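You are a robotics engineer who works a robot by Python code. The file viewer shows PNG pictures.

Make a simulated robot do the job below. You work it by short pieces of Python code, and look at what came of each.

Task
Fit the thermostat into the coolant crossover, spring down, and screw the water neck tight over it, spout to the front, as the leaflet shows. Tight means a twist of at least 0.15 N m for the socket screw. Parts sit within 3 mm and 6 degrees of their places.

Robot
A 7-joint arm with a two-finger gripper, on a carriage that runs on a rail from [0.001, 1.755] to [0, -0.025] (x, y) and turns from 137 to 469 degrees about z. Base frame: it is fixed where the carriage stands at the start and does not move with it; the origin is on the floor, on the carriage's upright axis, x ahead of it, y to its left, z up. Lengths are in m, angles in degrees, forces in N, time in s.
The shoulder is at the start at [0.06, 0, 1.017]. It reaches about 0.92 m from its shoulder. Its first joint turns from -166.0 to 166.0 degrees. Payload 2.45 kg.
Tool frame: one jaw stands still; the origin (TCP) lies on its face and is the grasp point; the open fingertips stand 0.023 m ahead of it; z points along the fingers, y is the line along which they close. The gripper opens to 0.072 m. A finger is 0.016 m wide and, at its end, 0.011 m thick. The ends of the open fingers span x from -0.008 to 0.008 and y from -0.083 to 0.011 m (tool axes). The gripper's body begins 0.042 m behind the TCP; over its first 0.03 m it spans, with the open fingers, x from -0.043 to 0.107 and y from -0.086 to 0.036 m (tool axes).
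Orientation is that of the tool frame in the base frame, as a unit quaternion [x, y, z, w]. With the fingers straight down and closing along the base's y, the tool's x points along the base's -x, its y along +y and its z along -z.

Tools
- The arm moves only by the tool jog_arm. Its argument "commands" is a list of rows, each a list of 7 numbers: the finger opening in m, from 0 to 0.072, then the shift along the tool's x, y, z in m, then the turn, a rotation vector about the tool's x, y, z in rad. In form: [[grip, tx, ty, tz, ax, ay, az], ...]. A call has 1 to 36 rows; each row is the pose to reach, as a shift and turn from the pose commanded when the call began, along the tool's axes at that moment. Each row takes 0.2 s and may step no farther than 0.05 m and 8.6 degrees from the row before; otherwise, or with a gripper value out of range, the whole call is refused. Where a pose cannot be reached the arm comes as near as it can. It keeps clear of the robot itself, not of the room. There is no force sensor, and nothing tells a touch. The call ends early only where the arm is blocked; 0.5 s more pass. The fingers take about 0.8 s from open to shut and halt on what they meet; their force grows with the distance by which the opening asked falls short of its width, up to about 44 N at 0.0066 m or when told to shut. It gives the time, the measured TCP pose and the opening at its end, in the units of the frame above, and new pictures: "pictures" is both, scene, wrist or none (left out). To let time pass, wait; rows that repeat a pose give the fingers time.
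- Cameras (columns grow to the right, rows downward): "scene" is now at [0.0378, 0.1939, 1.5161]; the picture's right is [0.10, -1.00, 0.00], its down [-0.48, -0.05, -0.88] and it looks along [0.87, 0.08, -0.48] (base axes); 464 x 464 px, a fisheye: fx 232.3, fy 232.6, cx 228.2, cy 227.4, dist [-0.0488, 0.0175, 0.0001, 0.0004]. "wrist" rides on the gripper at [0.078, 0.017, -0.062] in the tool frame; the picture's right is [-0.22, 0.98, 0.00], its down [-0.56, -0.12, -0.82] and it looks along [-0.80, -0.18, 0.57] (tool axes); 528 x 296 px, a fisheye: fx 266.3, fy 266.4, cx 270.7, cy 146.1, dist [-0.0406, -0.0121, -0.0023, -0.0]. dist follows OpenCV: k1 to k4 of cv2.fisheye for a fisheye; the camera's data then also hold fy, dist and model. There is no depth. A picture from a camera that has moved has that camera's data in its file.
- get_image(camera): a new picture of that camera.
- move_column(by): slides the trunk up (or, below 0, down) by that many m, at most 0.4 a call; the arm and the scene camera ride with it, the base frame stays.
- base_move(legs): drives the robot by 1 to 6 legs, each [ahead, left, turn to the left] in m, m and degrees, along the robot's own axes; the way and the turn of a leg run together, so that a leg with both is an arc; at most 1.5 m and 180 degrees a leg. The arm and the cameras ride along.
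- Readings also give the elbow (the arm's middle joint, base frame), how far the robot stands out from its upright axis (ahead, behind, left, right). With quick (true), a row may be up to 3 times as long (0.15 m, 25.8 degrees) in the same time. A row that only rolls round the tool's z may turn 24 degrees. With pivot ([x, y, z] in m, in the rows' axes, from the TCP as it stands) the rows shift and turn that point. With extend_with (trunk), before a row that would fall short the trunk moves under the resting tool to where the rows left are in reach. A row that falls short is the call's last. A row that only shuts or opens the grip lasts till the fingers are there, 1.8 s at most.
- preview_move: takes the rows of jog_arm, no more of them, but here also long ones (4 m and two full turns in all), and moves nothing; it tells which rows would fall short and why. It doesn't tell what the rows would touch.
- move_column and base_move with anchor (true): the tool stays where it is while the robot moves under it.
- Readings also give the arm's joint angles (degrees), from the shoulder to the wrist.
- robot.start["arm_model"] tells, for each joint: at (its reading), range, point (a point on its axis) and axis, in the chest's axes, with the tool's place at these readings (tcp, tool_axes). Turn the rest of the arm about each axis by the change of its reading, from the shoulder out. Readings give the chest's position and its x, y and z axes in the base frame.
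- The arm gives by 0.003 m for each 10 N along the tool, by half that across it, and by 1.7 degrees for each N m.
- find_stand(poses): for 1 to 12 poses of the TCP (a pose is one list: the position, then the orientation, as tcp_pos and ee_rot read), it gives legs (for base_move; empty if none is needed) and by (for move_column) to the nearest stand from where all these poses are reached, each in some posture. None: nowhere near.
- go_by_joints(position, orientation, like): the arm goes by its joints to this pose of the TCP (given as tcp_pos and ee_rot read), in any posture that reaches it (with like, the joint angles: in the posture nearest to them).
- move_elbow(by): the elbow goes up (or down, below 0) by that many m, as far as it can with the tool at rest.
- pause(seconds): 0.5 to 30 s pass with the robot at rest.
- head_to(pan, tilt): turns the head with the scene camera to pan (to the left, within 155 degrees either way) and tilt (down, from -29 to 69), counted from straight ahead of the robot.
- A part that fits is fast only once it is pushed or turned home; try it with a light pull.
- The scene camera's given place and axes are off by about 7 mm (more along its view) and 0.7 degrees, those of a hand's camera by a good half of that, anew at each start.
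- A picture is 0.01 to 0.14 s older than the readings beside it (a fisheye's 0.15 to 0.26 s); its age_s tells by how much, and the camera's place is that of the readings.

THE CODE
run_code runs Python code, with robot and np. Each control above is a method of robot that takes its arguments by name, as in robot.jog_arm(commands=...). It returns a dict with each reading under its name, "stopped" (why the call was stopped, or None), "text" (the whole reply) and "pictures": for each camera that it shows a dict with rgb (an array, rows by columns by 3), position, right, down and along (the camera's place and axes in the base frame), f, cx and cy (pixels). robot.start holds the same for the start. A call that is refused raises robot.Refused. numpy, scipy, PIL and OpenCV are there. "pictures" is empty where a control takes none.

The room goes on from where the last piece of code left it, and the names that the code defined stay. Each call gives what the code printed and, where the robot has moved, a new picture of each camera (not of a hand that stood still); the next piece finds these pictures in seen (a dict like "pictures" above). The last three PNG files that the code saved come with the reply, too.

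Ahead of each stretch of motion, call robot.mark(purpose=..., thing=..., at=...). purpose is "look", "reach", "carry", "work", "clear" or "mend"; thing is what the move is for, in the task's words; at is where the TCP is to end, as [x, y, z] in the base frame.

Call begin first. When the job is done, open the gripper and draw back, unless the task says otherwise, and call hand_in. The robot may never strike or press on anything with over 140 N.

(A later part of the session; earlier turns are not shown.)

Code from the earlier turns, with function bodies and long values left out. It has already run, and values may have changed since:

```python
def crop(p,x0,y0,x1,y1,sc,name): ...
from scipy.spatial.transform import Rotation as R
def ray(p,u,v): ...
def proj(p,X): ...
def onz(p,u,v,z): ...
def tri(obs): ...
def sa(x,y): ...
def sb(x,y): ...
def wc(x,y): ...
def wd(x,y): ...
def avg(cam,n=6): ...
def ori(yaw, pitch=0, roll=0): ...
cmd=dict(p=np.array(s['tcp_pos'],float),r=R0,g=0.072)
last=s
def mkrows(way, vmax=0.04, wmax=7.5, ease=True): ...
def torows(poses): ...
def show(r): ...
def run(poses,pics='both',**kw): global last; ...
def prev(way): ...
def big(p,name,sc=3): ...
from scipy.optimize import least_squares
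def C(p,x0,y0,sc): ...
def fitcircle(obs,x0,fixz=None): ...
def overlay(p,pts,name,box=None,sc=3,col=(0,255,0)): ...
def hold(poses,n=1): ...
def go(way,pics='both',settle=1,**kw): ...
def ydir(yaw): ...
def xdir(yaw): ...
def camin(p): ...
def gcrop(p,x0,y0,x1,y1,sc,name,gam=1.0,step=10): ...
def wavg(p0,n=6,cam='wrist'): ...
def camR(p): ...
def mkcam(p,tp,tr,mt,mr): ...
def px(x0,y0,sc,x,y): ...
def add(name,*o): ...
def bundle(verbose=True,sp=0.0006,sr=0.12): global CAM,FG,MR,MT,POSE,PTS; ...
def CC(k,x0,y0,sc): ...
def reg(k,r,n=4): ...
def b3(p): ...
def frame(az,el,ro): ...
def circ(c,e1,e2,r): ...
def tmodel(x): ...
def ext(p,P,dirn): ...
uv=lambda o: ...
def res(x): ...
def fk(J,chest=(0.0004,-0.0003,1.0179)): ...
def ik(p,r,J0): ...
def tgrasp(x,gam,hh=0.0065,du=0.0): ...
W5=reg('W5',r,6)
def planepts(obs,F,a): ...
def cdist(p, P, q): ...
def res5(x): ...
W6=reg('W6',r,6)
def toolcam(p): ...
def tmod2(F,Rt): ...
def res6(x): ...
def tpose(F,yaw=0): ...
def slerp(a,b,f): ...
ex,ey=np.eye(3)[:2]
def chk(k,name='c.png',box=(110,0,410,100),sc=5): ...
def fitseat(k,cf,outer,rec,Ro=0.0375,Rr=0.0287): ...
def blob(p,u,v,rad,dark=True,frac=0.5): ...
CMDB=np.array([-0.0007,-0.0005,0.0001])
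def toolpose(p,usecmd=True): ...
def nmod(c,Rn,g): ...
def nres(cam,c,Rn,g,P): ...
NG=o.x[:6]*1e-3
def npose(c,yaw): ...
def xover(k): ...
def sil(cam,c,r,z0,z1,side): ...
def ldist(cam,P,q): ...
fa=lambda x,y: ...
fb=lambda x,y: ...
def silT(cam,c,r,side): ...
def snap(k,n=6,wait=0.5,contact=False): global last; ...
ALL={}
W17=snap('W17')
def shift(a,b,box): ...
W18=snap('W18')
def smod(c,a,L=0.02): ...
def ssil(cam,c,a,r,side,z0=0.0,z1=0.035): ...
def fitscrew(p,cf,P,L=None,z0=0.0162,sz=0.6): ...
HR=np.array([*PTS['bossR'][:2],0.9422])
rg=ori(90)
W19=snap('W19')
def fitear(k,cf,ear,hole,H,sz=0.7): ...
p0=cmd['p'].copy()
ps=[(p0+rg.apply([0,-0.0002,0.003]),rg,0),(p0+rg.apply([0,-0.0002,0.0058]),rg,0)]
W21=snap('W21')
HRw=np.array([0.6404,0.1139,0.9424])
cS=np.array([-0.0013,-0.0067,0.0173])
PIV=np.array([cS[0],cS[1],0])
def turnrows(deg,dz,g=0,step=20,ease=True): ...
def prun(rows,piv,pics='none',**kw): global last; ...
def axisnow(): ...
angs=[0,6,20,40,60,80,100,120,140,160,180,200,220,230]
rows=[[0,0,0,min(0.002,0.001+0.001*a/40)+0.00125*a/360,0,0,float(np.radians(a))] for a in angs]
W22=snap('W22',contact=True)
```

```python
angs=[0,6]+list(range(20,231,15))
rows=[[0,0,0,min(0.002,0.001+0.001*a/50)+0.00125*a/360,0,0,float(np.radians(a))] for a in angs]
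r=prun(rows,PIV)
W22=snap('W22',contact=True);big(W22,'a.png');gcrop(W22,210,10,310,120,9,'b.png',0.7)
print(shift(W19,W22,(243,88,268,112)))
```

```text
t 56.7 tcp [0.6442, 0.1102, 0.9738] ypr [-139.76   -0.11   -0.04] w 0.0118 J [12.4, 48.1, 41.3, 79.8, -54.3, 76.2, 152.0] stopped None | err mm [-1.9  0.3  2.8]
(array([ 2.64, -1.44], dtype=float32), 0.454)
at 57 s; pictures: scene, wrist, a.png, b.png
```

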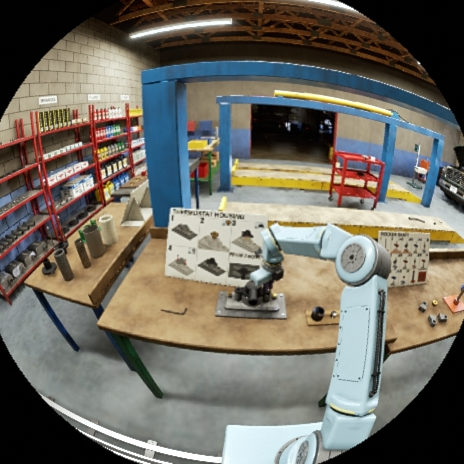

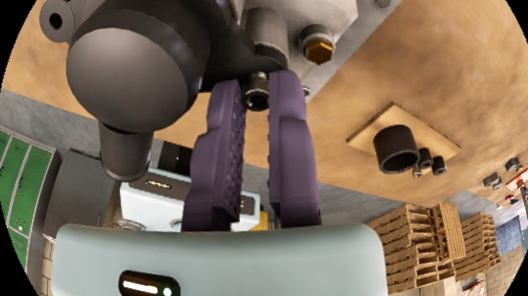

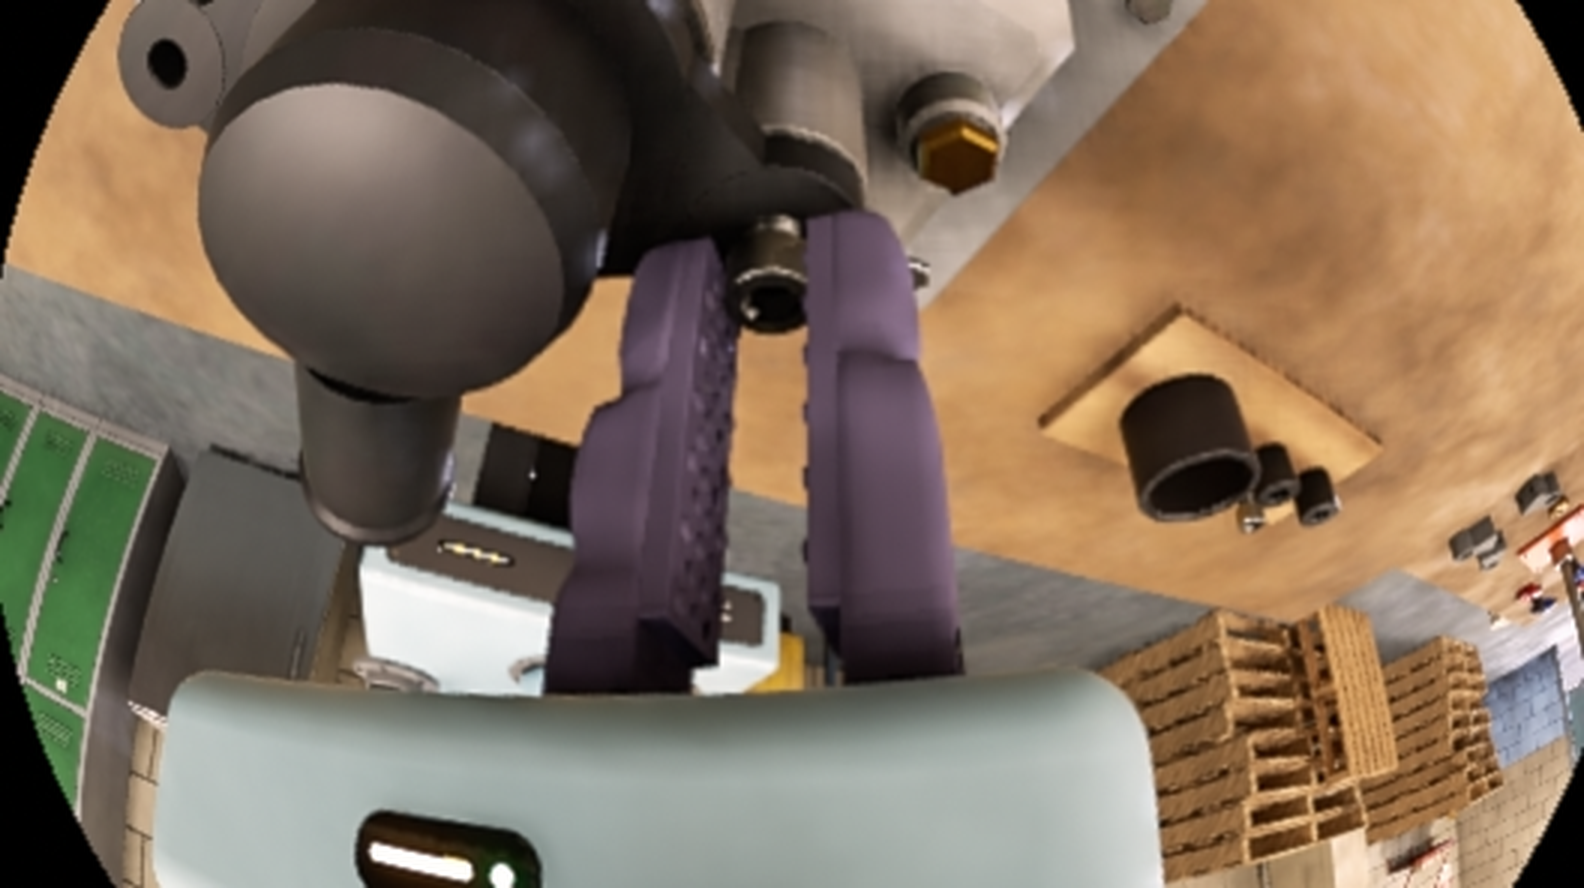

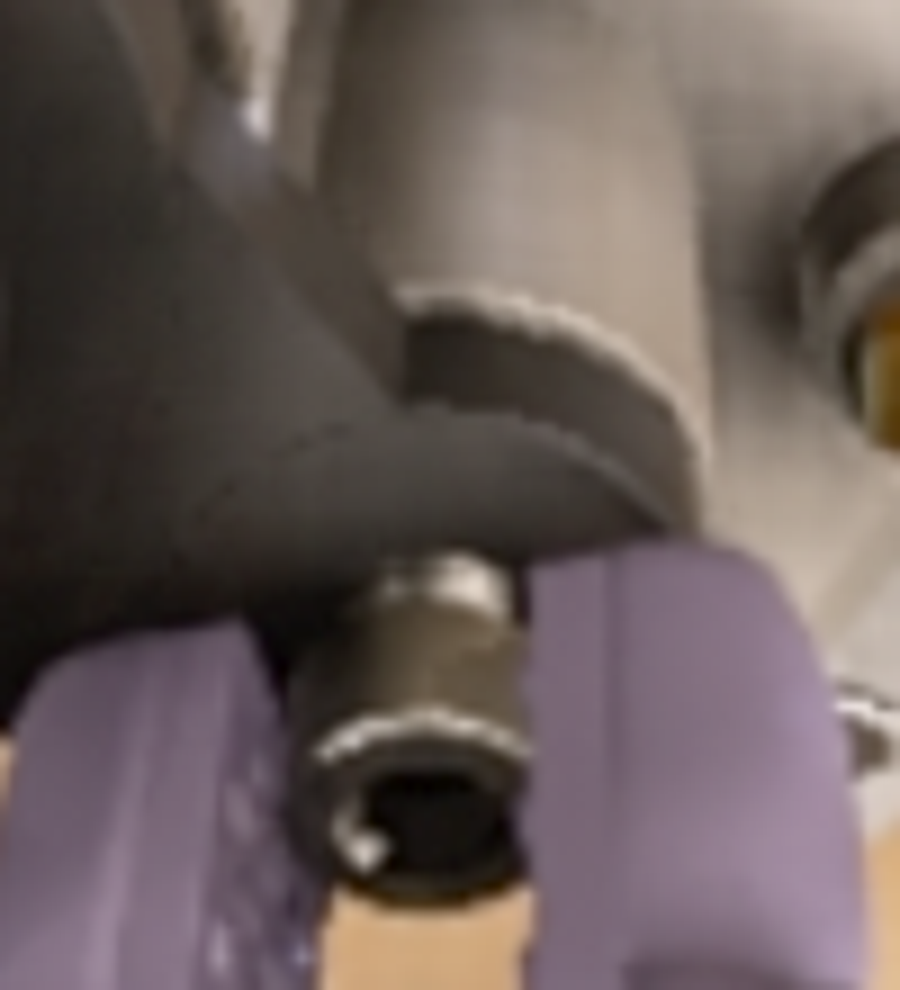

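```python
AX=axisnow().copy();print(AX)
GO=0.0178;PO=np.array([PIV[0],-GO/2,0])
rg=cmd['r'];p0=cmd['p'].copy()
dy=PIV[1]-PO[1]
ps=[(p0+[0,0,0.001],rg,GO),(p0+rg.apply([0,dy*0.6,0])+[0,0,0.0015],rg,GO),(p0+rg.apply([0,dy,0])+[0,0,0.0015],rg,GO)]
r=run(ps,'none')
W23=snap('W23');gcrop(W23,210,10,310,120,9,'b.png',0.6)
```

```text
[0.6408 0.1142 0.971 ]
t 58.0 tcp [0.6467, 0.1083, 0.973] ypr [-140.27   -0.07   -0.15] w 0.0181 J [12.2, 48.3, 41.0, 79.3, -54.2, 76.3, 152.1] stopped None | err mm [-0.8  0.1  0.5]
at 59 s; pictures: scene, wrist, b.png
```

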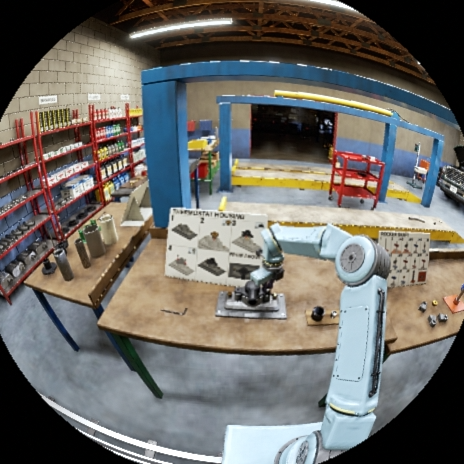

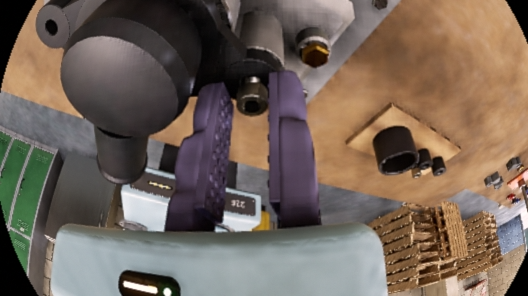

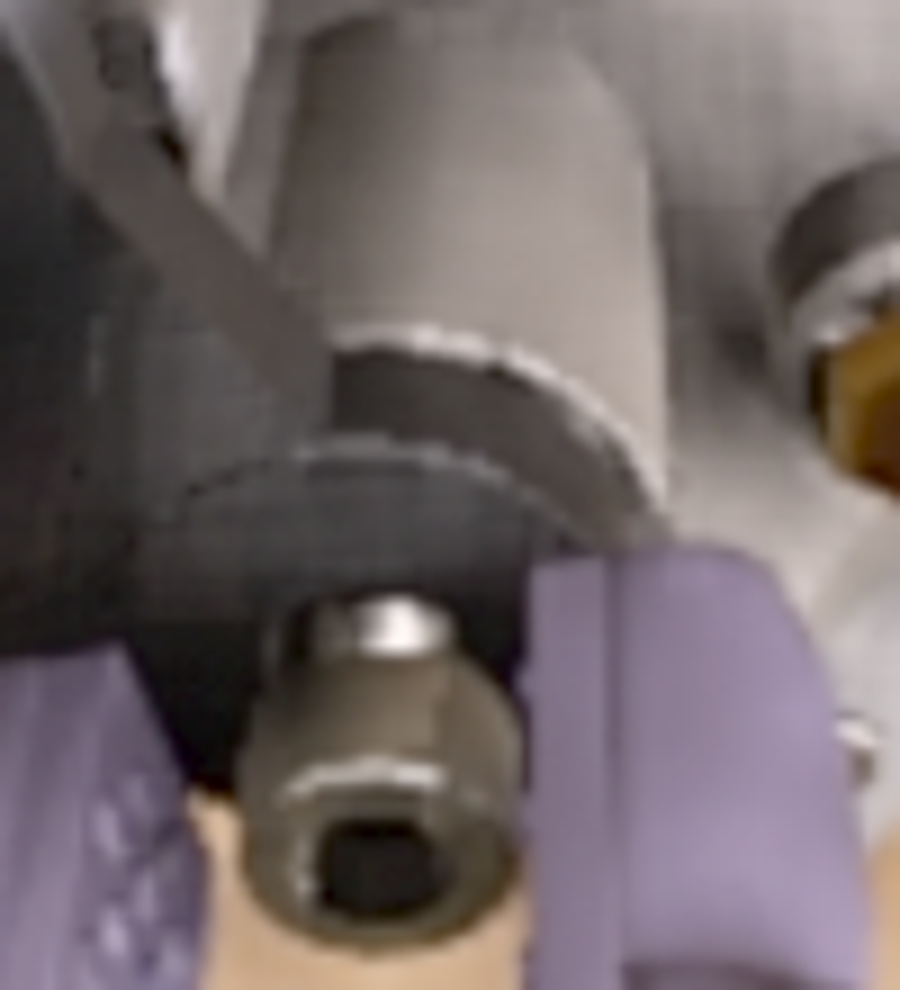

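```python
def fithead(k,cf,top,ear=(),z0=0.017,sz=0.7,ez=None):
    p=ALL[k];tc=toolcam(p);tp,tr=POSE[k];X,Y=tr.inv().apply([ex,ey]);Zd=tr.inv().apply([0,0,-1])
    ez=tr.inv().apply(HRw-tp)[2] if ez is None else ez
    def rs(x):
        c=x[:3]*1e-3
        return np.r_[[cdist(tc,circ(c,X,Y,0.0065),px(*cf,*q))/.4 for q in top],[cdist(tc,circ(c+Zd*x[3]*1e-3,X,Y,NG[2]),px(*cf,*q))/.5 for q in ear],(x[2]-z0*1e3)/3,(x[2]+x[3]-ez*1e3)/sz]
    o=least_squares(rs,[-1,-8,z0*1e3,14]);c=o.x[:3]*1e-3
    print(k,'head in tool',o.x.round(2),np.sqrt(np.diag(np.linalg.inv(o.jac.T@o.jac))).round(2),(o.fun*.4).round(1),'world',tp+tr.apply(c),'cmd world',p['cmdp']+p['cmdr'].apply(c))
    return c,o.x[3]
fithead('W23',(210,10,9),[(243,850),(275,790),(370,757),(450,772),(510,820),(515,880),(460,935),(380,952),(290,925)],[(170,515),(250,467),(360,443),(470,463),(560,515)])
fithead('W22',(210,10,9),[(315,750),(370,717),(430,710),(490,722),(525,745),(330,875),(420,912),(500,897)],[(200,510),(270,450),(350,417),(450,408),(560,432),(650,505)])
fithead('W21',(210,10,9),[(283,805),(310,750),(360,717),(420,710),(490,728),(530,760),(300,868),(360,910),(440,920),(510,900)],[(168,595),(195,510),(265,440),(345,405),(430,395),(530,410),(620,462),(675,525)])
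```

```text
W23 head in tool [-2.72 -9.02 16.73 13.81] [0.41 0.15 0.42 0.25] [-0.7 -0.5 -0.1  0.   0.2 -0.  -0.   0.1 -0.3  1.   0.7  0.5 -0.4 -1.4
 -0.   0.2] world [0.6393 0.1134 0.9559] cmd world [0.6397 0.1134 0.9558]
W22 head in tool [-2.   -6.6  18.32 13.58] [0.41 0.16 0.45 0.25] [-0.3  0.1  0.1  0.1 -0.3 -0.6  0.3  0.1  0.1  0.   0.1  0.1  0.2 -0.7
  0.2  0.1] world [0.6387 0.1133 0.9558] cmd world [0.6404 0.1137 0.9527]
W21 head in tool [-1.09 -6.53 17.03 14.56] [0.36 0.15 0.4  0.24] [-0.5  0.1  0.8  0.7  0.2 -0.5  0.1  0.5  0.5  0.3 -0.3 -0.4 -0.1  0.2
  0.2  0.2 -0.3 -0.4  0.   0. ] world [0.6407 0.1135 0.9569] cmd world [0.6406 0.114  0.9568]
at 59 s; pictures: none, as the robot has not moved
```

```python
YAW=-140.0
def zrun(seq,pics='none'):
    # seq: (axis xyz of the pivot at TCP height, yaw, pivot y, grip)
    global YAW,last
    rows=[];prevp=cmd['p'];prevy=YAW
    for a,yw,py,g in seq:
        p=np.array(a)-ori(yw).apply([0,py,0])
        if abs(yw-prevy)>8.5: assert np.linalg.norm(p-prevp)<0.00195,(yw,np.linalg.norm(p-prevp))
        prevp,prevy=p,yw
        rows.append([float(g),*map(float,cmd['r'].inv().apply(p-cmd['p'])),0.,0.,float(np.radians(YAW-yw))])
    assert np.degrees((cmd['r']*ori(YAW).inv()).magnitude())<0.01
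    r=robot.jog_arm(commands=rows,pictures=pics)
    cmd.update(p=p,r=ori(yw),g=g);YAW=yw;last=r;show(r)
    if r['stopped']: print(r['text'])
    return r
def sweep(y0,y1,step):
    n=int(np.ceil(abs(y1-y0)/step+1));w=np.ones(n);w[0]=w[-1]=0.5
    f=np.cumsum(w)/w.sum();return f,y0+(y1-y0)*f
def back(A,y1,first=()):
    a0=cmd['p']+cmd['r'].apply([0,-GO/2,0]) if not first else np.array(first[-1][0])
    f,ys=sweep(YAW,y1,11.5)
    return zrun(list(first)+[(a0+(np.array(A)-a0)*min(1,k*2.0),y,-GO/2,GO) for k,y in zip(f,ys)])
def drive(A,y1,pitch=0.00125,push=0.0003,step=16):
    A=np.array(A);y0=YAW;f,ys=sweep(y0,y1,step)
    seq=[(A,y0,-0.0068,GO),(A,y0,-0.0066,0),(A,y0,-0.0066,0)]+[(A-[0,0,push*min(1,k*4)+pitch*(y0-y)/360],y,-0.0066,0) for k,y in zip(f,ys)]
    return zrun(seq)
def openrows():
    a=cmd['p']+cmd['r'].apply([0,-0.0066,0]);return [(a,YAW,-0.0066,GO),(a,YAW,-GO/2,GO)]
AXc=np.array([0.6403,0.1136]);ZH=0.9558
robot.mark(purpose="work",thing="socket screw",at=[0.6403,0.1136,0.971])
r=back([*AXc,ZH+0.016],170)
W24=snap('W24');gcrop(W24,210,10,310,120,9,'b.png',0.6)
```

```text
t 64.6 tcp [0.6388, 0.1046, 0.9709] ypr [170.13   0.12   0.1 ] w 0.0181 J [23.6, 58.9, 67.4, 82.1, -81.5, 89.6, -149.1] stopped None | err mm [ 0.  -0.2 -0.9]
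at 65 s; pictures: scene, wrist, b.png
```

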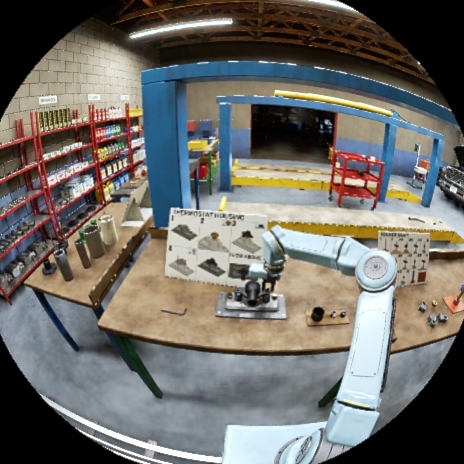

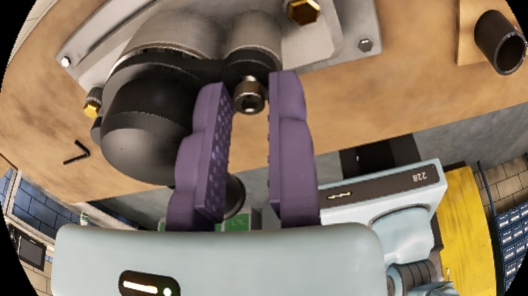

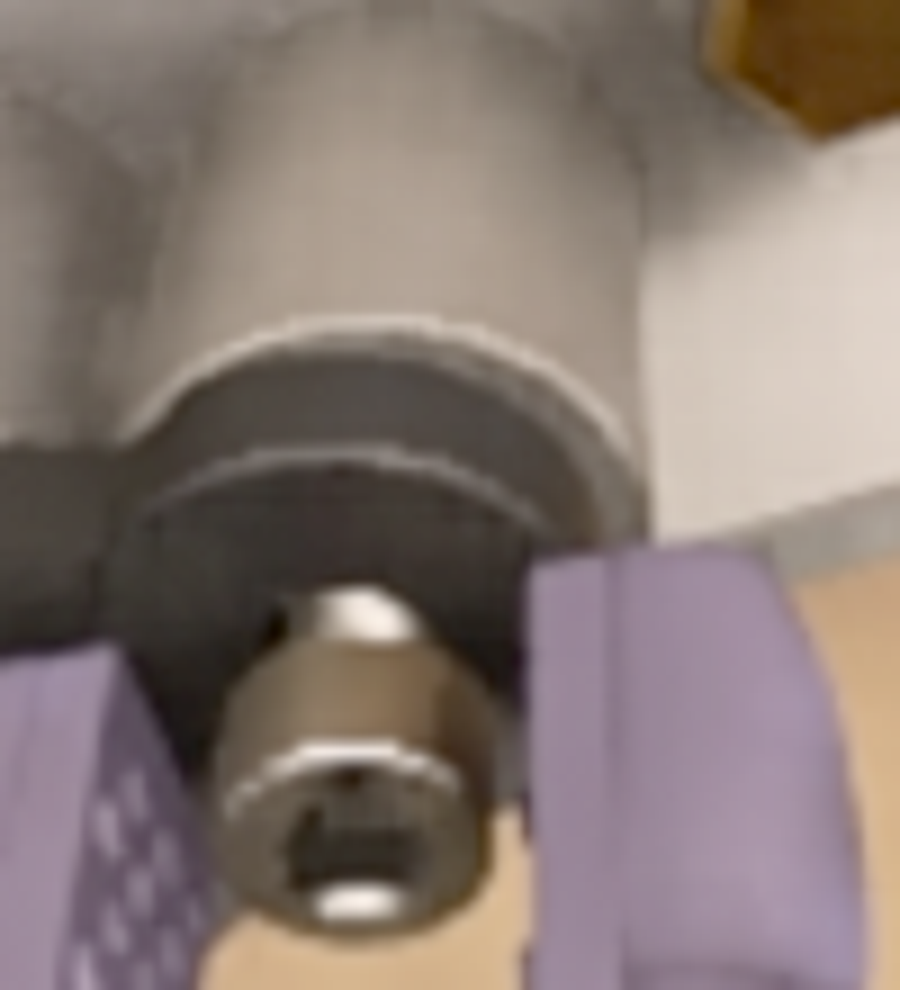

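```python
fithead('W24',(210,10,9),[(217,830),(250,775),(345,742),(430,757),(480,805),(490,865),(440,922),(355,945),(265,918)],[(140,517),(220,467),(330,445),(440,458),(535,515),(98,590)])
def fitcirc_k(k,cf,pts,z,r=None):
    cam=CAM[k]
    def rs(x): return np.array([cdist(cam,circ(np.array([x[0]*1e-3,x[1]*1e-3,z]),ex,ey,r or x[2]*1e-3),px(*cf,*q)) for q in pts]+[(x[2]-14)*0.01])
    P=np.array([onz(cam,*px(*cf,*q),z) for q in pts])
    o=least_squares(rs,[640,113,14]);return o.x.round(2),o.fun.round(1)
for k,boss,earb in (('W24',[(125,432),(190,368),(280,325),(380,313),(480,332),(580,392),(635,460),(648,520)],[(160,420),(240,365),(340,350),(440,367),(530,420),(590,500)]),
   ('W23',[(345,328),(420,325),(510,348),(600,402),(655,480),(668,520)],[(345,350),(430,355),(520,385),(590,440),(635,510)]),
   ('W22',[(400,287),(470,284),(560,308),(650,368),(705,450)],[(415,312),(480,313),(570,345),(650,400),(690,470)]),
   ('W21',[(165,470),(205,375),(290,305),(380,278),(470,275),(560,295),(650,355),(710,450),(718,510)],[(185,470),(225,385),(300,322),(390,298),(470,296),(560,318),(640,375),(688,460)])):
    print(k,'boss',fitcirc_k(k,(210,10,9),boss,0.934,0.0146),'ear bottom',fitcirc_k(k,(210,10,9),earb,0.934,0.01335))
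for k,q in (('W22',(167,62)),('W23',(155,80))):
    print(k,onz(CAM[k],*blob(ALL[k],q[0]/3-.5,q[1]/3-.5,12)[1:],0.9422))
big(W24,'a.png')
```

```text
W24 head in tool [-1.25 -9.89 16.28 12.72] [0.39 0.16 0.41 0.25] [-1.  -0.6  0.1  0.6  0.  -0.  -0.   0.4 -0.1  0.9  0.6  0.2 -0.2 -1.4
  0.5 -0.1 -0. ] world [0.6392 0.114  0.9552] cmd world [0.6392 0.1148 0.9555]
W24 boss (array([639.66, 113.87,  14.  ]), array([-0.5, -0.4,  0.1,  0.4,  0.3, -0.1,  0. , -0.6,  0. ])) ear bottom (array([639.32, 115.48,  14.  ]), array([-0.8,  0.4,  0.3,  0.2, -0.2, -0.3,  0. ]))
W23 boss (array([639.46, 113.97,  14.  ]), array([-0.1,  0.2, -0. ,  0. , -0.1,  0.1,  0. ])) ear bottom (array([639.03, 114.17,  14.  ]), array([ 0.2, -0. , -0.1, -0.3,  0.3,  0. ]))
W22 boss (array([639.06, 113.86,  14.  ]), array([-0.2,  0.2,  0.1, -0.1,  0. ,  0. ])) ear bottom (array([638.81, 113.39,  14.  ]), array([ 0.1,  0.2, -0.4,  0. ,  0.1,  0. ]))
W21 boss (array([640.61, 113.26,  14.  ]), array([-0.5, -0.3,  0.1,  0.1,  0.1,  0.3, -0.3, -0.4, -0.2,  0. ])) ear bottom (array([640.64, 113.19,  14.  ]), array([-0.1, -0.3,  0.2, -0.1,  0. ,  0.2, -0.1, -0.3,  0. ]))
W22 [0.6383 0.2194 0.9422]
W23 [0.6389 0.2201 0.9422]
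at 65 s; pictures: a.png
```

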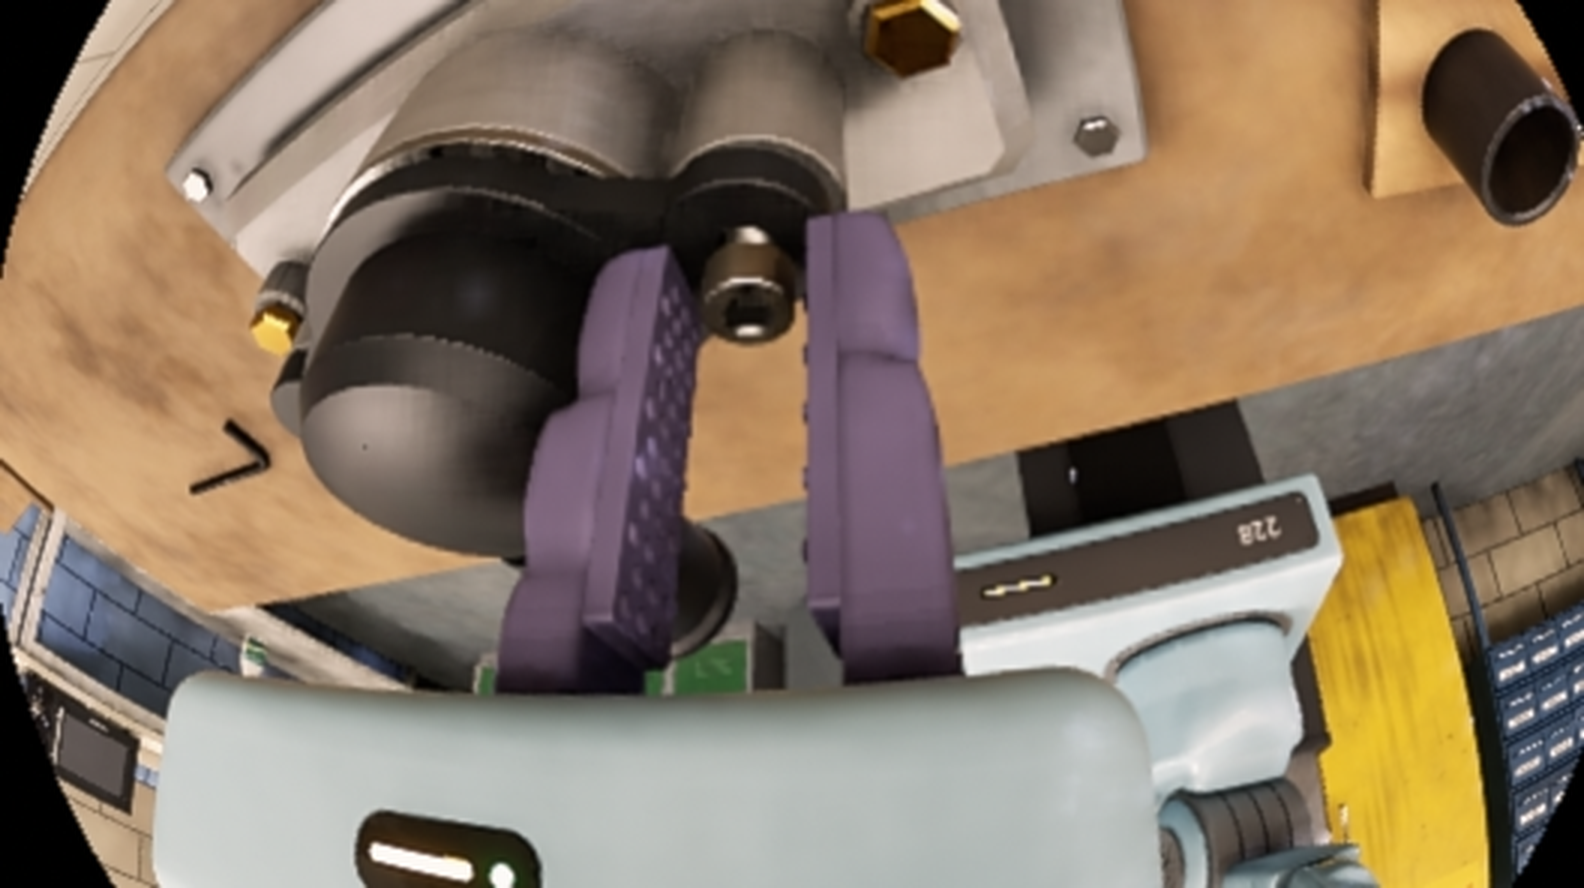

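```python
tc=toolcam(W18)
gcrop(W18,255,60,335,235,6,'a.png',0.7)
g=W18['f32']
# outer silhouette of the fixed finger against the bench, from W17 and W2
for v in range(74,226,8):
    out=[]
    for p in (W17,W5,W6):
        row=p['rgb'][v].astype(float);d=row[:,0]-row[:,2]
        us=[u for u in range(285,335) if d[u]<25 and d[u+1]>=25]
        if us:
            u=us[0];out.append(u+(25-d[u])/(d[u+1]-d[u]))
    if out:
        u=np.median(out);o,d=ray(tc,u,v);print(v,round(u,1),[((o+d*(x-o[0])/d[0])[1:]*1e3).round(1).tolist() for x in (0.006,0,-0.006)])
```

```text
74 295.0 [[10.8, 21.4], [10.4, 28.6], [9.9, 35.8]]
82 299.4 [[12.1, 16.2], [11.8, 23.0], [11.5, 29.8]]
90 302.1 [[12.8, 11.6], [12.5, 18.0], [12.3, 24.3]]
98 303.5 [[12.9, 7.4], [12.7, 13.4], [12.4, 19.4]]
106 304.6 [[13.0, 3.5], [12.8, 9.1], [12.5, 14.7]]
114 305.1 [[12.8, -0.2], [12.6, 5.1], [12.3, 10.4]]
122 305.0 [[12.5, -3.7], [12.2, 1.3], [11.9, 6.3]]
130 308.0 [[13.2, -7.1], [13.0, -2.4], [12.7, 2.2]]
138 310.2 [[13.6, -10.4], [13.4, -6.0], [13.2, -1.6]]
146 311.7 [[13.8, -13.4], [13.6, -9.3], [13.4, -5.2]]
154 312.8 [[13.8, -16.4], [13.7, -12.5], [13.5, -8.7]]
162 313.7 [[13.9, -19.2], [13.7, -15.6], [13.5, -12.0]]
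170 314.4 [[13.8, -21.9], [13.7, -18.5], [13.5, -15.2]]
178 315.3 [[13.9, -24.5], [13.7, -21.4], [13.5, -18.2]]
186 316.1 [[13.9, -27.0], [13.7, -24.1], [13.6, -21.2]]
194 316.4 [[13.8, -29.5], [13.6, -26.8], [13.4, -24.1]]
202 317.1 [[13.8, -31.9], [13.6, -29.4], [13.4, -27.0]]
210 318.2 [[13.9, -34.3], [13.7, -32.0], [13.6, -29.7]]
218 319.0 [[13.9, -36.6], [13.8, -34.5], [13.6, -32.5]]
at 65 s; pictures: a.png
```

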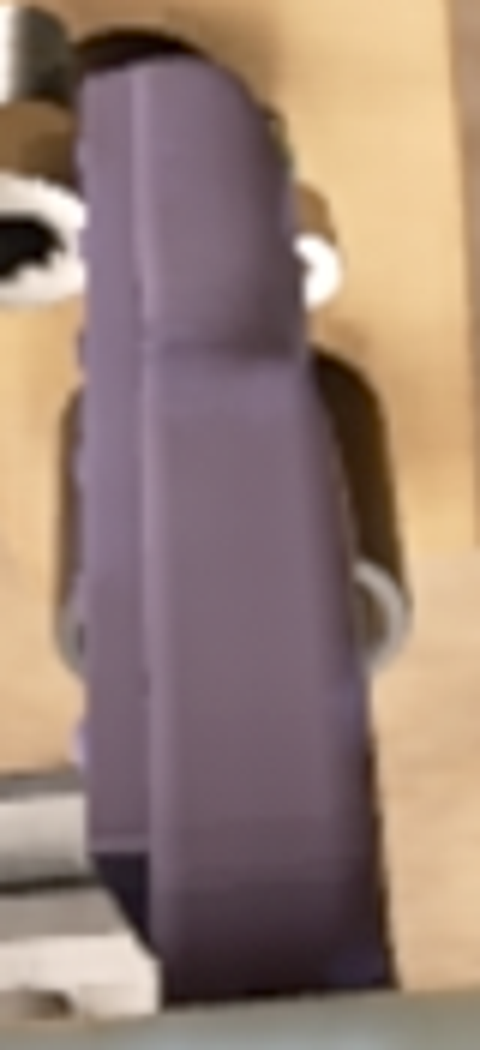

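```python
AXc=np.array([0.6400,0.1140])
r=drive([*AXc,ZH+0.016],-122)
r=zrun(openrows())
W25=snap('W25');gcrop(W25,210,10,310,120,9,'b.png',0.6);big(W25,'a.png')
```

```text
t 70.5 tcp [0.6449, 0.1105, 0.9714] ypr [-122.26   -0.1    -0.06] w 0.0117 J [13.5, 49.3, 44.0, 79.9, -57.1, 76.9, 136.1] stopped None | err mm [-0.7 -0.   0.9]
t 71.6 tcp [0.6475, 0.1089, 0.9703] ypr [-121.85   -0.1    -0.06] w 0.0177 J [13.5, 49.5, 43.9, 79.6, -57.2, 76.9, 135.4] stopped None | err mm [-0.  -0.4 -0.2]
at 72 s; pictures: scene, wrist, b.png, a.png
```

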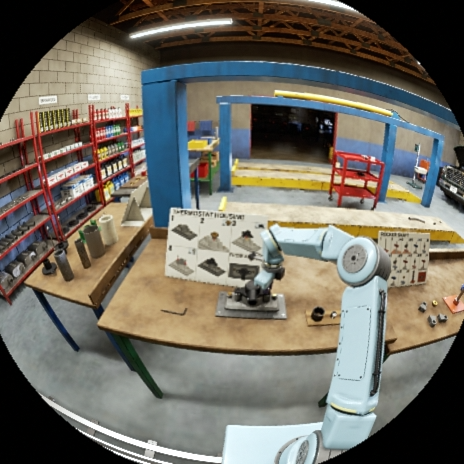

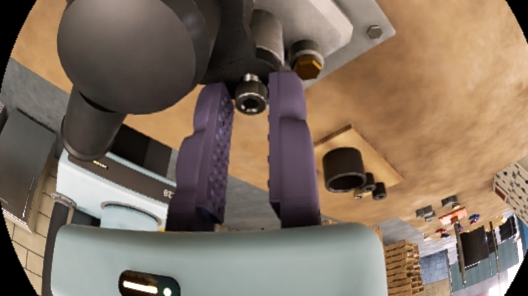

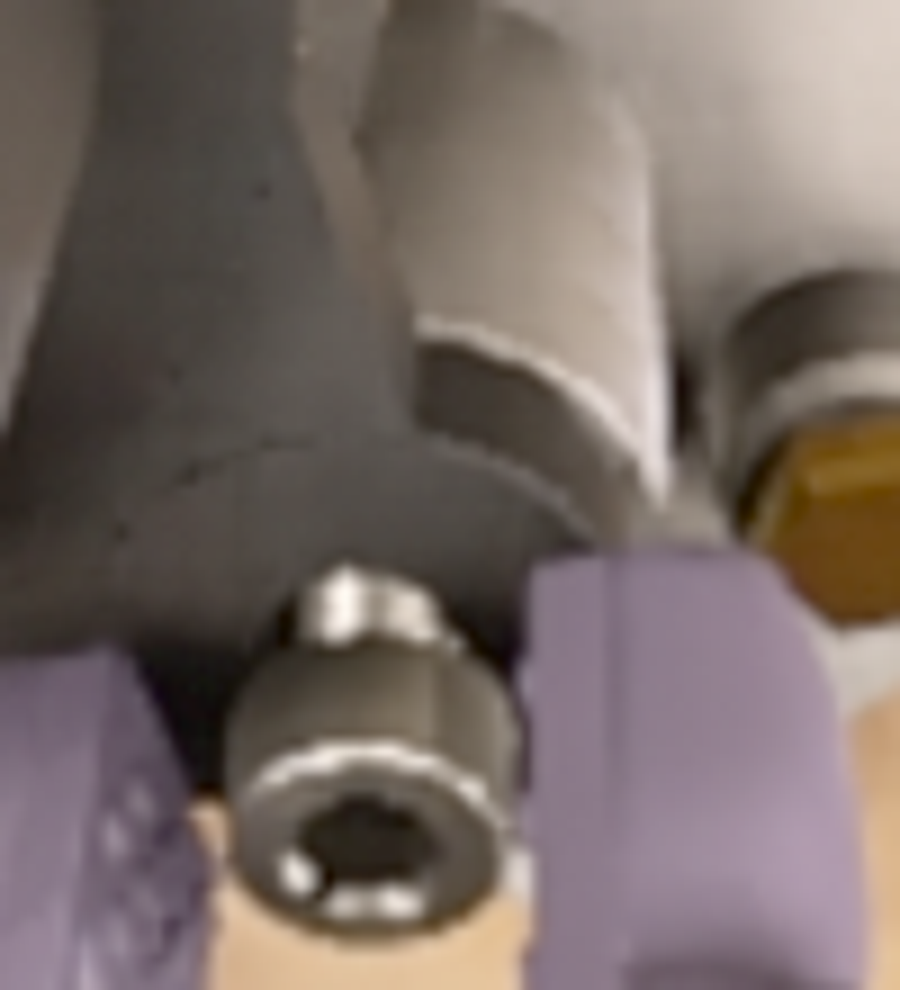

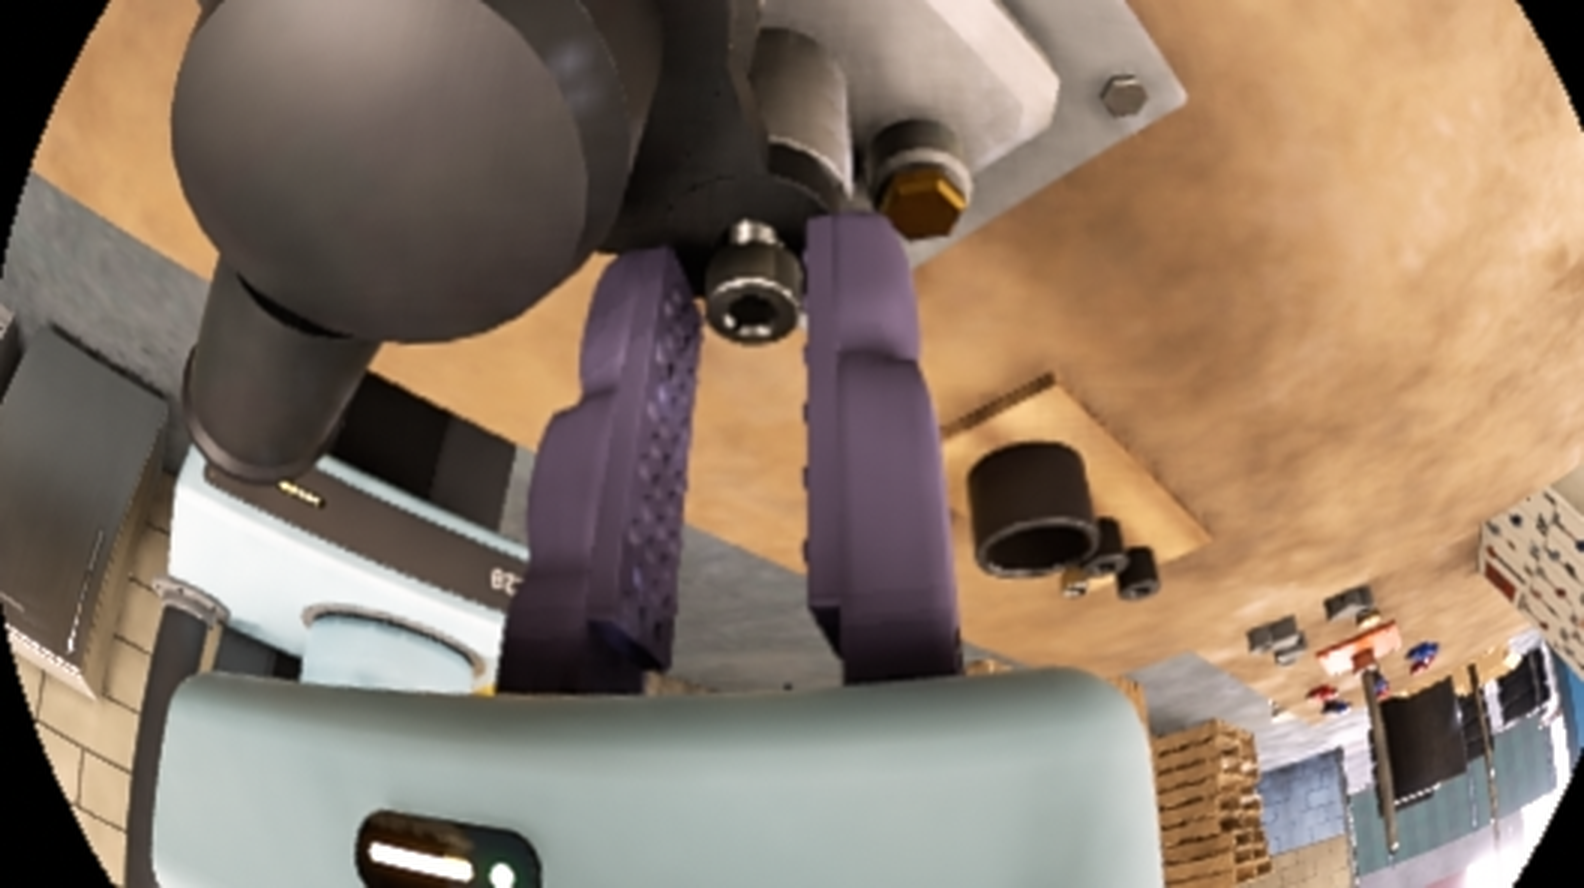

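```python
def headboss(k,cf,top,boss,sil_=()):
    p=ALL[k];tc=toolcam(p);tp,tr=POSE[k];X,Y=tr.inv().apply([ex,ey]);Zd=tr.inv().apply([0,0,-1])
    bz=tr.inv().apply(np.array([0.64,0.113,0.934])-tp)[2]
    def rs(x):
        c=x[:3]*1e-3
        return np.r_[[cdist(tc,circ(c,X,Y,0.0064),px(*cf,*q))/.4 for q in top],[cdist(tc,circ(c+Zd*x[3]*1e-3,X,Y,0.0146),px(*cf,*q))/.4 for q in boss],(x[2]+x[3]-bz*1e3)/0.6]
    o=least_squares(rs,[-1,-8,16.5,21]);c=o.x[:3]*1e-3
    print(k,'head in tool',o.x.round(2),np.sqrt(np.diag(np.linalg.inv(o.jac.T@o.jac))).round(2),(o.fun*.4).round(1),'cmd world',p['cmdp']+p['cmdr'].apply(c))
    return c,o.x[3]
cf=(210,10,9)
headboss('W21',cf,[(283,805),(310,750),(360,717),(420,710),(490,728),(530,760),(300,868),(360,910),(440,920),(510,900)],[(165,470),(205,375),(290,305),(380,278),(470,275),(560,295),(650,355),(710,450),(718,510)])
headboss('W23',cf,[(243,850),(275,790),(370,757),(450,772),(510,820),(515,880),(460,935),(380,952),(290,925)],[(345,328),(420,325),(510,348),(600,402),(655,480),(668,520)])
headboss('W24',cf,[(217,830),(250,775),(345,742),(430,757),(480,805),(490,865),(440,922),(355,945),(265,918)],[(125,432),(190,368),(280,325),(380,313),(480,332),(580,392),(635,460),(648,520)])
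headboss('W25',cf,[(230,835),(262,775),(360,742),(440,757),(495,805),(503,860),(455,920),(365,945),(275,918)],[(420,317),(480,327),(550,360),(610,410),(655,470),(668,510)])
print(fitcirc_k('W25',cf,[(420,317),(480,327),(550,360),(610,410),(655,470),(668,510)],0.934,0.0146),fitcirc_k('W25',cf,[(125,525),(190,472),(280,440),(420,437),(500,460),(575,510)],0.9422,0.01335))
```

```text
W21 head in tool [-0.79 -6.45 16.74 23.23] [0.27 0.1  0.3  0.23] [-0.4  0.2  0.9  0.8  0.4 -0.4  0.2  0.6  0.6  0.5 -0.5 -0.4  0.1  0.
  0.1  0.2 -0.3 -0.3 -0.1 -0. ] cmd world [0.6406 0.1137 0.9571]
W23 head in tool [-2.88 -9.06 16.9  22.25] [0.34 0.11 0.35 0.25] [-0.4 -0.3  0.1  0.2  0.5  0.2  0.2  0.3 -0.1  0.4  0.5  0.  -0.3 -0.8
 -0.7  0.4] cmd world [0.6395 0.1133 0.9556]
W24 head in tool [-1.13 -9.77 16.14 21.89] [0.31 0.11 0.33 0.25] [-0.6 -0.3  0.3  0.6  0.1  0.   0.1  0.5  0.1 -0.  -0.1  0.2  0.3  0.1
 -0.3 -0.3 -0.9  0.4] cmd world [0.6393 0.1147 0.9557]
W25 head in tool [-0.49 -8.9  15.34 21.21] [0.33 0.11 0.35 0.25] [-0.7 -0.3  0.2  0.4  0.  -0.4 -0.2  0.5  0.2  0.3  0.4 -0.  -0.5 -0.2
 -0.2  0.3] cmd world [0.6397 0.1136 0.9552]
(array([639.69, 113.4 ,  14.  ]), array([-0. ,  0.2, -0.1, -0.3,  0.1,  0.1,  0. ])) (array([639.48, 113.99,  14.  ]), array([ 0.2,  0. , -0.2, -0.1,  0.1,  0.1,  0. ]))
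at 72 s; pictures: none, as the robot has not moved
```

```python
def back(A,y1,away,first=(),lift=0.009):
    a0=np.array(first[-1][0]) if first else cmd['p']+cmd['r'].apply([0,-GO/2,0])
    A=np.array(A);up=A+[0,away,lift];y0=YAW
    seq=list(first)+[(a0+[0,0,0.004],y0+4,-GO/2,GO),(up,y0+12,-GO/2,GO)]
    n=int(np.ceil((y1-y0-12-12)/12.3));seq+=[(up,y0+12+(y1-y0-24)*(i+1)/n,-GO/2,GO) for i in range(n)]
    seq+=[(A+[0,0,lift*0.85],y1-4,-GO/2,GO),(A+[0,0,lift*0.35],y1,-GO/2,GO),(A,y1,-GO/2,GO)]
    return zrun(seq)
AXc=np.array([0.6400,0.1138]);ZH=0.9552
for i in range(3):
    r=back([*AXc,ZH+0.016],130,-0.0018,first=openrows() if cmd['g']==0 else ())
    if r['stopped']: break
    r=drive([*AXc,ZH+0.016],-125);ZH-=0.00125*255/360
    if r['stopped'] or not 0.0105<r['width']<0.013: break
r=zrun(openrows())
W26=snap('W26');gcrop(W26,210,10,310,120,9,'b.png',0.6)
```

```text
t 77.3 tcp [0.6325, 0.1061, 0.9711] ypr [129.95   0.21  -0.1 ] w 0.0177 J [23.5, 57.8, 66.6, 83.6, -79.9, 88.1, -107.6] stopped None | err mm [-0.7 -2.  -0.1]
t 82.0 tcp [0.6447, 0.1099, 0.9717] ypr [-124.87    0.2     0.11] w 0.0111 J [14.3, 49.6, 45.5, 80.3, -58.5, 77.1, 139.5] stopped None | err mm [-0.7 -0.1  1.7]
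t 87.7 tcp [0.6323, 0.1058, 0.9706] ypr [130.1    0.2    0.16] w 0.0173 J [23.7, 58.5, 67.5, 83.4, -81.2, 89.2, -107.8] stopped None | err mm [-0.9 -2.3  0.3]
t 92.5 tcp [0.6442, 0.1093, 0.9701] ypr [-124.82   -0.2    -0.11] w 0.0114 J [14.7, 50.0, 46.2, 80.2, -59.3, 77.7, 139.7] stopped None | err mm [-1.2 -0.7  1. ]
t 98.3 tcp [0.6319, 0.1075, 0.9692] ypr [130.2   -0.2   -0.16] w 0.0178 J [24.1, 58.8, 68.2, 83.7, -81.4, 89.0, -107.6] stopped None | err mm [-1.3 -0.6 -0.2]
t 103.1 tcp [0.6457, 0.11, 0.969] ypr [-125.23   -0.05   -0.15] w 0.0114 J [15.2, 50.8, 47.8, 79.9, -61.0, 78.5, 140.6] stopped None | err mm [ 0.3 -0.   0.8]
t 104.5 tcp [0.6461, 0.108, 0.969] ypr [-124.82   -0.15    0.05] w 0.0176 J [15.2, 50.9, 47.7, 79.7, -61.0, 78.6, 139.9] stopped None | err mm [-1.2 -0.7  0.8]
at 105 s; pictures: scene, wrist, b.png
```

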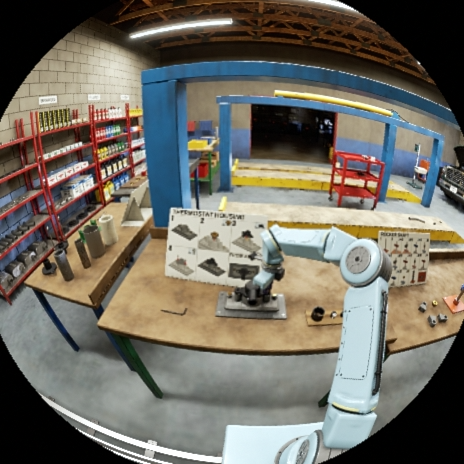

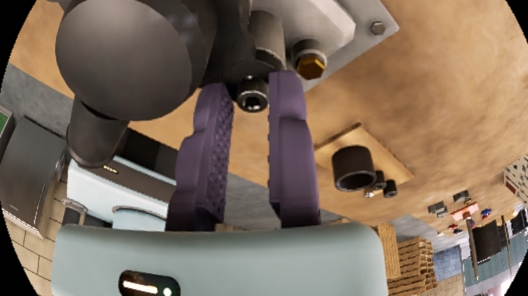

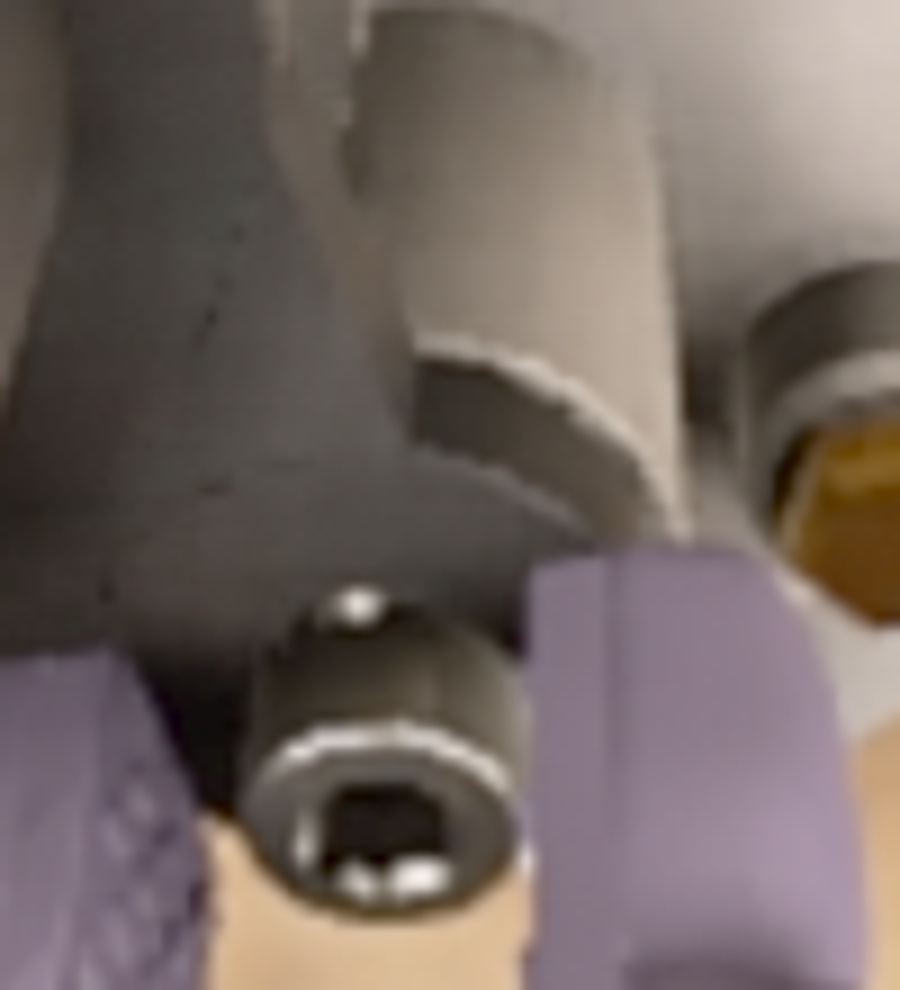

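```python
B26=[(420,338),(480,342),(550,372),(620,425),(670,487),(690,535)]
headboss('W26',cf,[(243,812),(278,755),(380,722),(460,737),(510,783),(518,840),(470,897),(385,923),(295,895)],B26)
print(fitcirc_k('W26',cf,B26,0.934,0.0146),fitcirc_k('W26',cf,[(108,590),(205,488),(290,462),(420,445),(500,468),(575,520)],0.9422,0.01335))
print(ZH)
```

```text
W26 head in tool [-0.67 -8.22 16.75 18.12] [0.33 0.11 0.36 0.24] [-0.2 -0.3 -0.   0.3 -0.1 -0.4 -0.3  0.4 -0.1 -0.1  0.5 -0.  -0.5 -0.1
  0.4  0.1] cmd world [0.6402 0.1129 0.9515]
(array([639.24, 111.8 ,  14.  ]), array([-0.1,  0.5, -0.1, -0.5, -0.1,  0.4,  0. ])) (array([639.23, 112.84,  14.  ]), array([ 0.2, -0.1, -0.7,  0.7,  0.4, -0.5,  0. ]))
0.9525437500000001
at 105 s; pictures: none, as the robot has not moved
```

```python
AXc=np.array([0.6401,0.1134]);ZH=0.9519
r=back([*AXc,ZH+0.0165],130,-0.0018)
r=drive([*AXc,ZH+0.0165],-125);ZH-=0.00125*255/360
r=zrun(openrows())
W27=snap('W27');gcrop(W27,210,10,310,120,9,'b.png',0.6)
```

```text
t 110.2 tcp [0.6332, 0.1071, 0.9688] ypr [129.95   0.2    0.16] w 0.0176 J [23.9, 59.0, 67.9, 83.5, -81.7, 89.2, -107.6] stopped None | err mm [-0.1 -0.6  0.4]
t 115.0 tcp [0.6433, 0.1094, 0.9684] ypr [-125.08    0.15   -0.05] w 0.012 J [16.1, 51.3, 49.4, 80.4, -62.5, 78.6, 141.4] stopped None | err mm [-2.2 -0.2  1.2]
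t 116.1 tcp [0.6473, 0.1056, 0.9674] ypr [-124.82    0.05   -0.1 ] w 0.0182 J [16.2, 51.4, 49.3, 80.0, -62.5, 78.8, 140.6] stopped None | err mm [-0.1 -2.7  0.2]
at 117 s; pictures: scene, wrist, b.png
```

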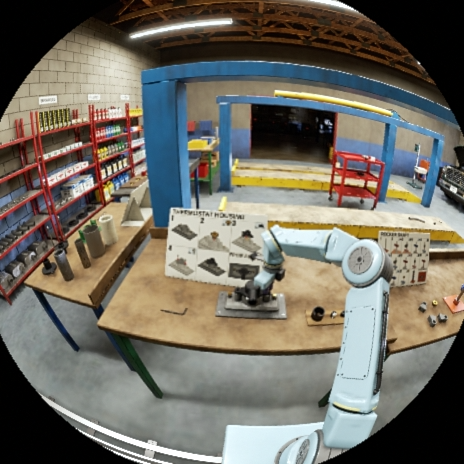

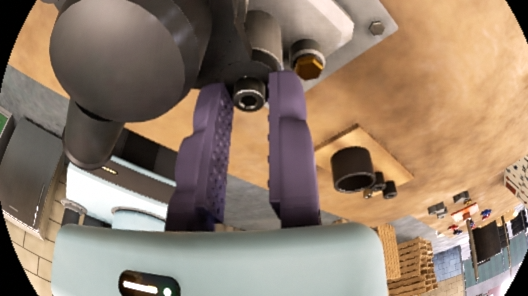

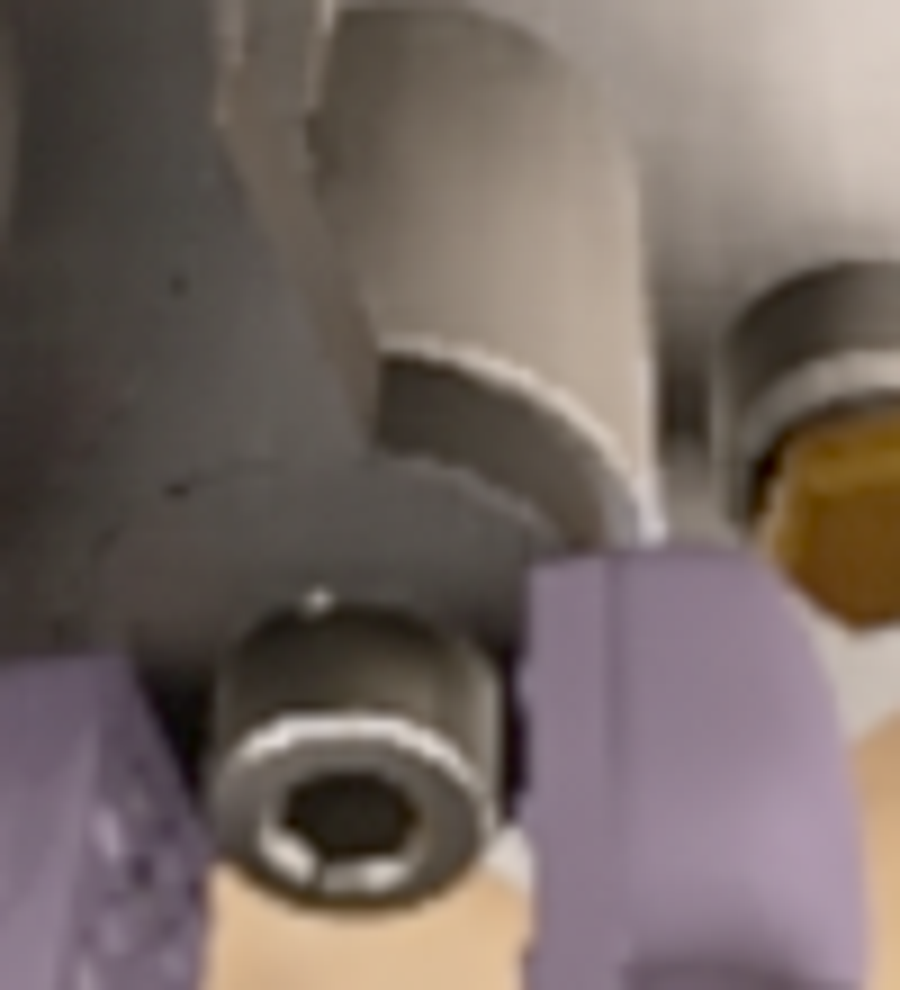

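```python
headboss('W27',cf,[(212,805),(245,745),(345,713),(425,728),(478,775),(487,830),(440,888),(350,915),(262,885)],[(385,335),(450,342),(520,370),(590,420),(642,485),(662,530)])
sB=PTS['scrB'];print(sB,PTS['slvB'],np.degrees(np.arctan2(*(sB-PTS['slvB'])[[1,0]])))
yw=74
pB=np.array([sB[0],sB[1],sB[2]+0.0168])+ydir(yw)*0.0066-CMDB
robot.mark(purpose="reach",thing="socket screw",at=list(pB))
p0=cmd['p'].copy()
pre=pB+ydir(yw)*0.0045+[0,0,0.014]
way=[(p0+[0,-0.003,0.018],ori(-120),GO),(p0+[-0.008,-0.04,0.03],ori(-85),GO),(np.array([0.60,-0.04,0.985]),ori(-5),GO),(pre+[0.003,0.012,0.018],ori(62),GO),(pre,ori(yw),GO)]
ps=mkrows(way,vmax=0.012,wmax=8.2);print(len(ps))
ps=[(p,r_,GO if i<8 else 0.022) for i,(p,r_,g) in enumerate(ps)]
print(robot.preview_move(commands=torows(ps))['text'])
r=run(ps,'none');YAW=yw
W28=snap('W28');big(W28,'a.png');gcrop(W28,200,10,300,120,9,'b.png',0.7)
```

```text
W27 head in tool [ 0.5  -9.38 16.44 17.33] [0.33 0.11 0.36 0.24] [-0.4 -0.3 -0.1  0.1 -0.2 -0.5 -0.4  0.4 -0.2  0.1  0.3 -0.  -0.3 -0.1
  0.4  0.2] cmd world [0.64   0.1141 0.9508]
[ 0.5664 -0.1414  0.8944] [ 0.5812 -0.1456  0.8872] 164.2881163604173
28
every row is in reach
t 122.6 tcp [0.5565, -0.1392, 0.9259] ypr [73.9  -0.05  0.25] w 0.0218 J [56.6, 57.5, 68.4, 101.9, -81.1, 77.4, -63.7] stopped None | err mm [ 0.1 -1.4  0.8]
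at 123 s; pictures: scene, wrist, a.png, b.png
```

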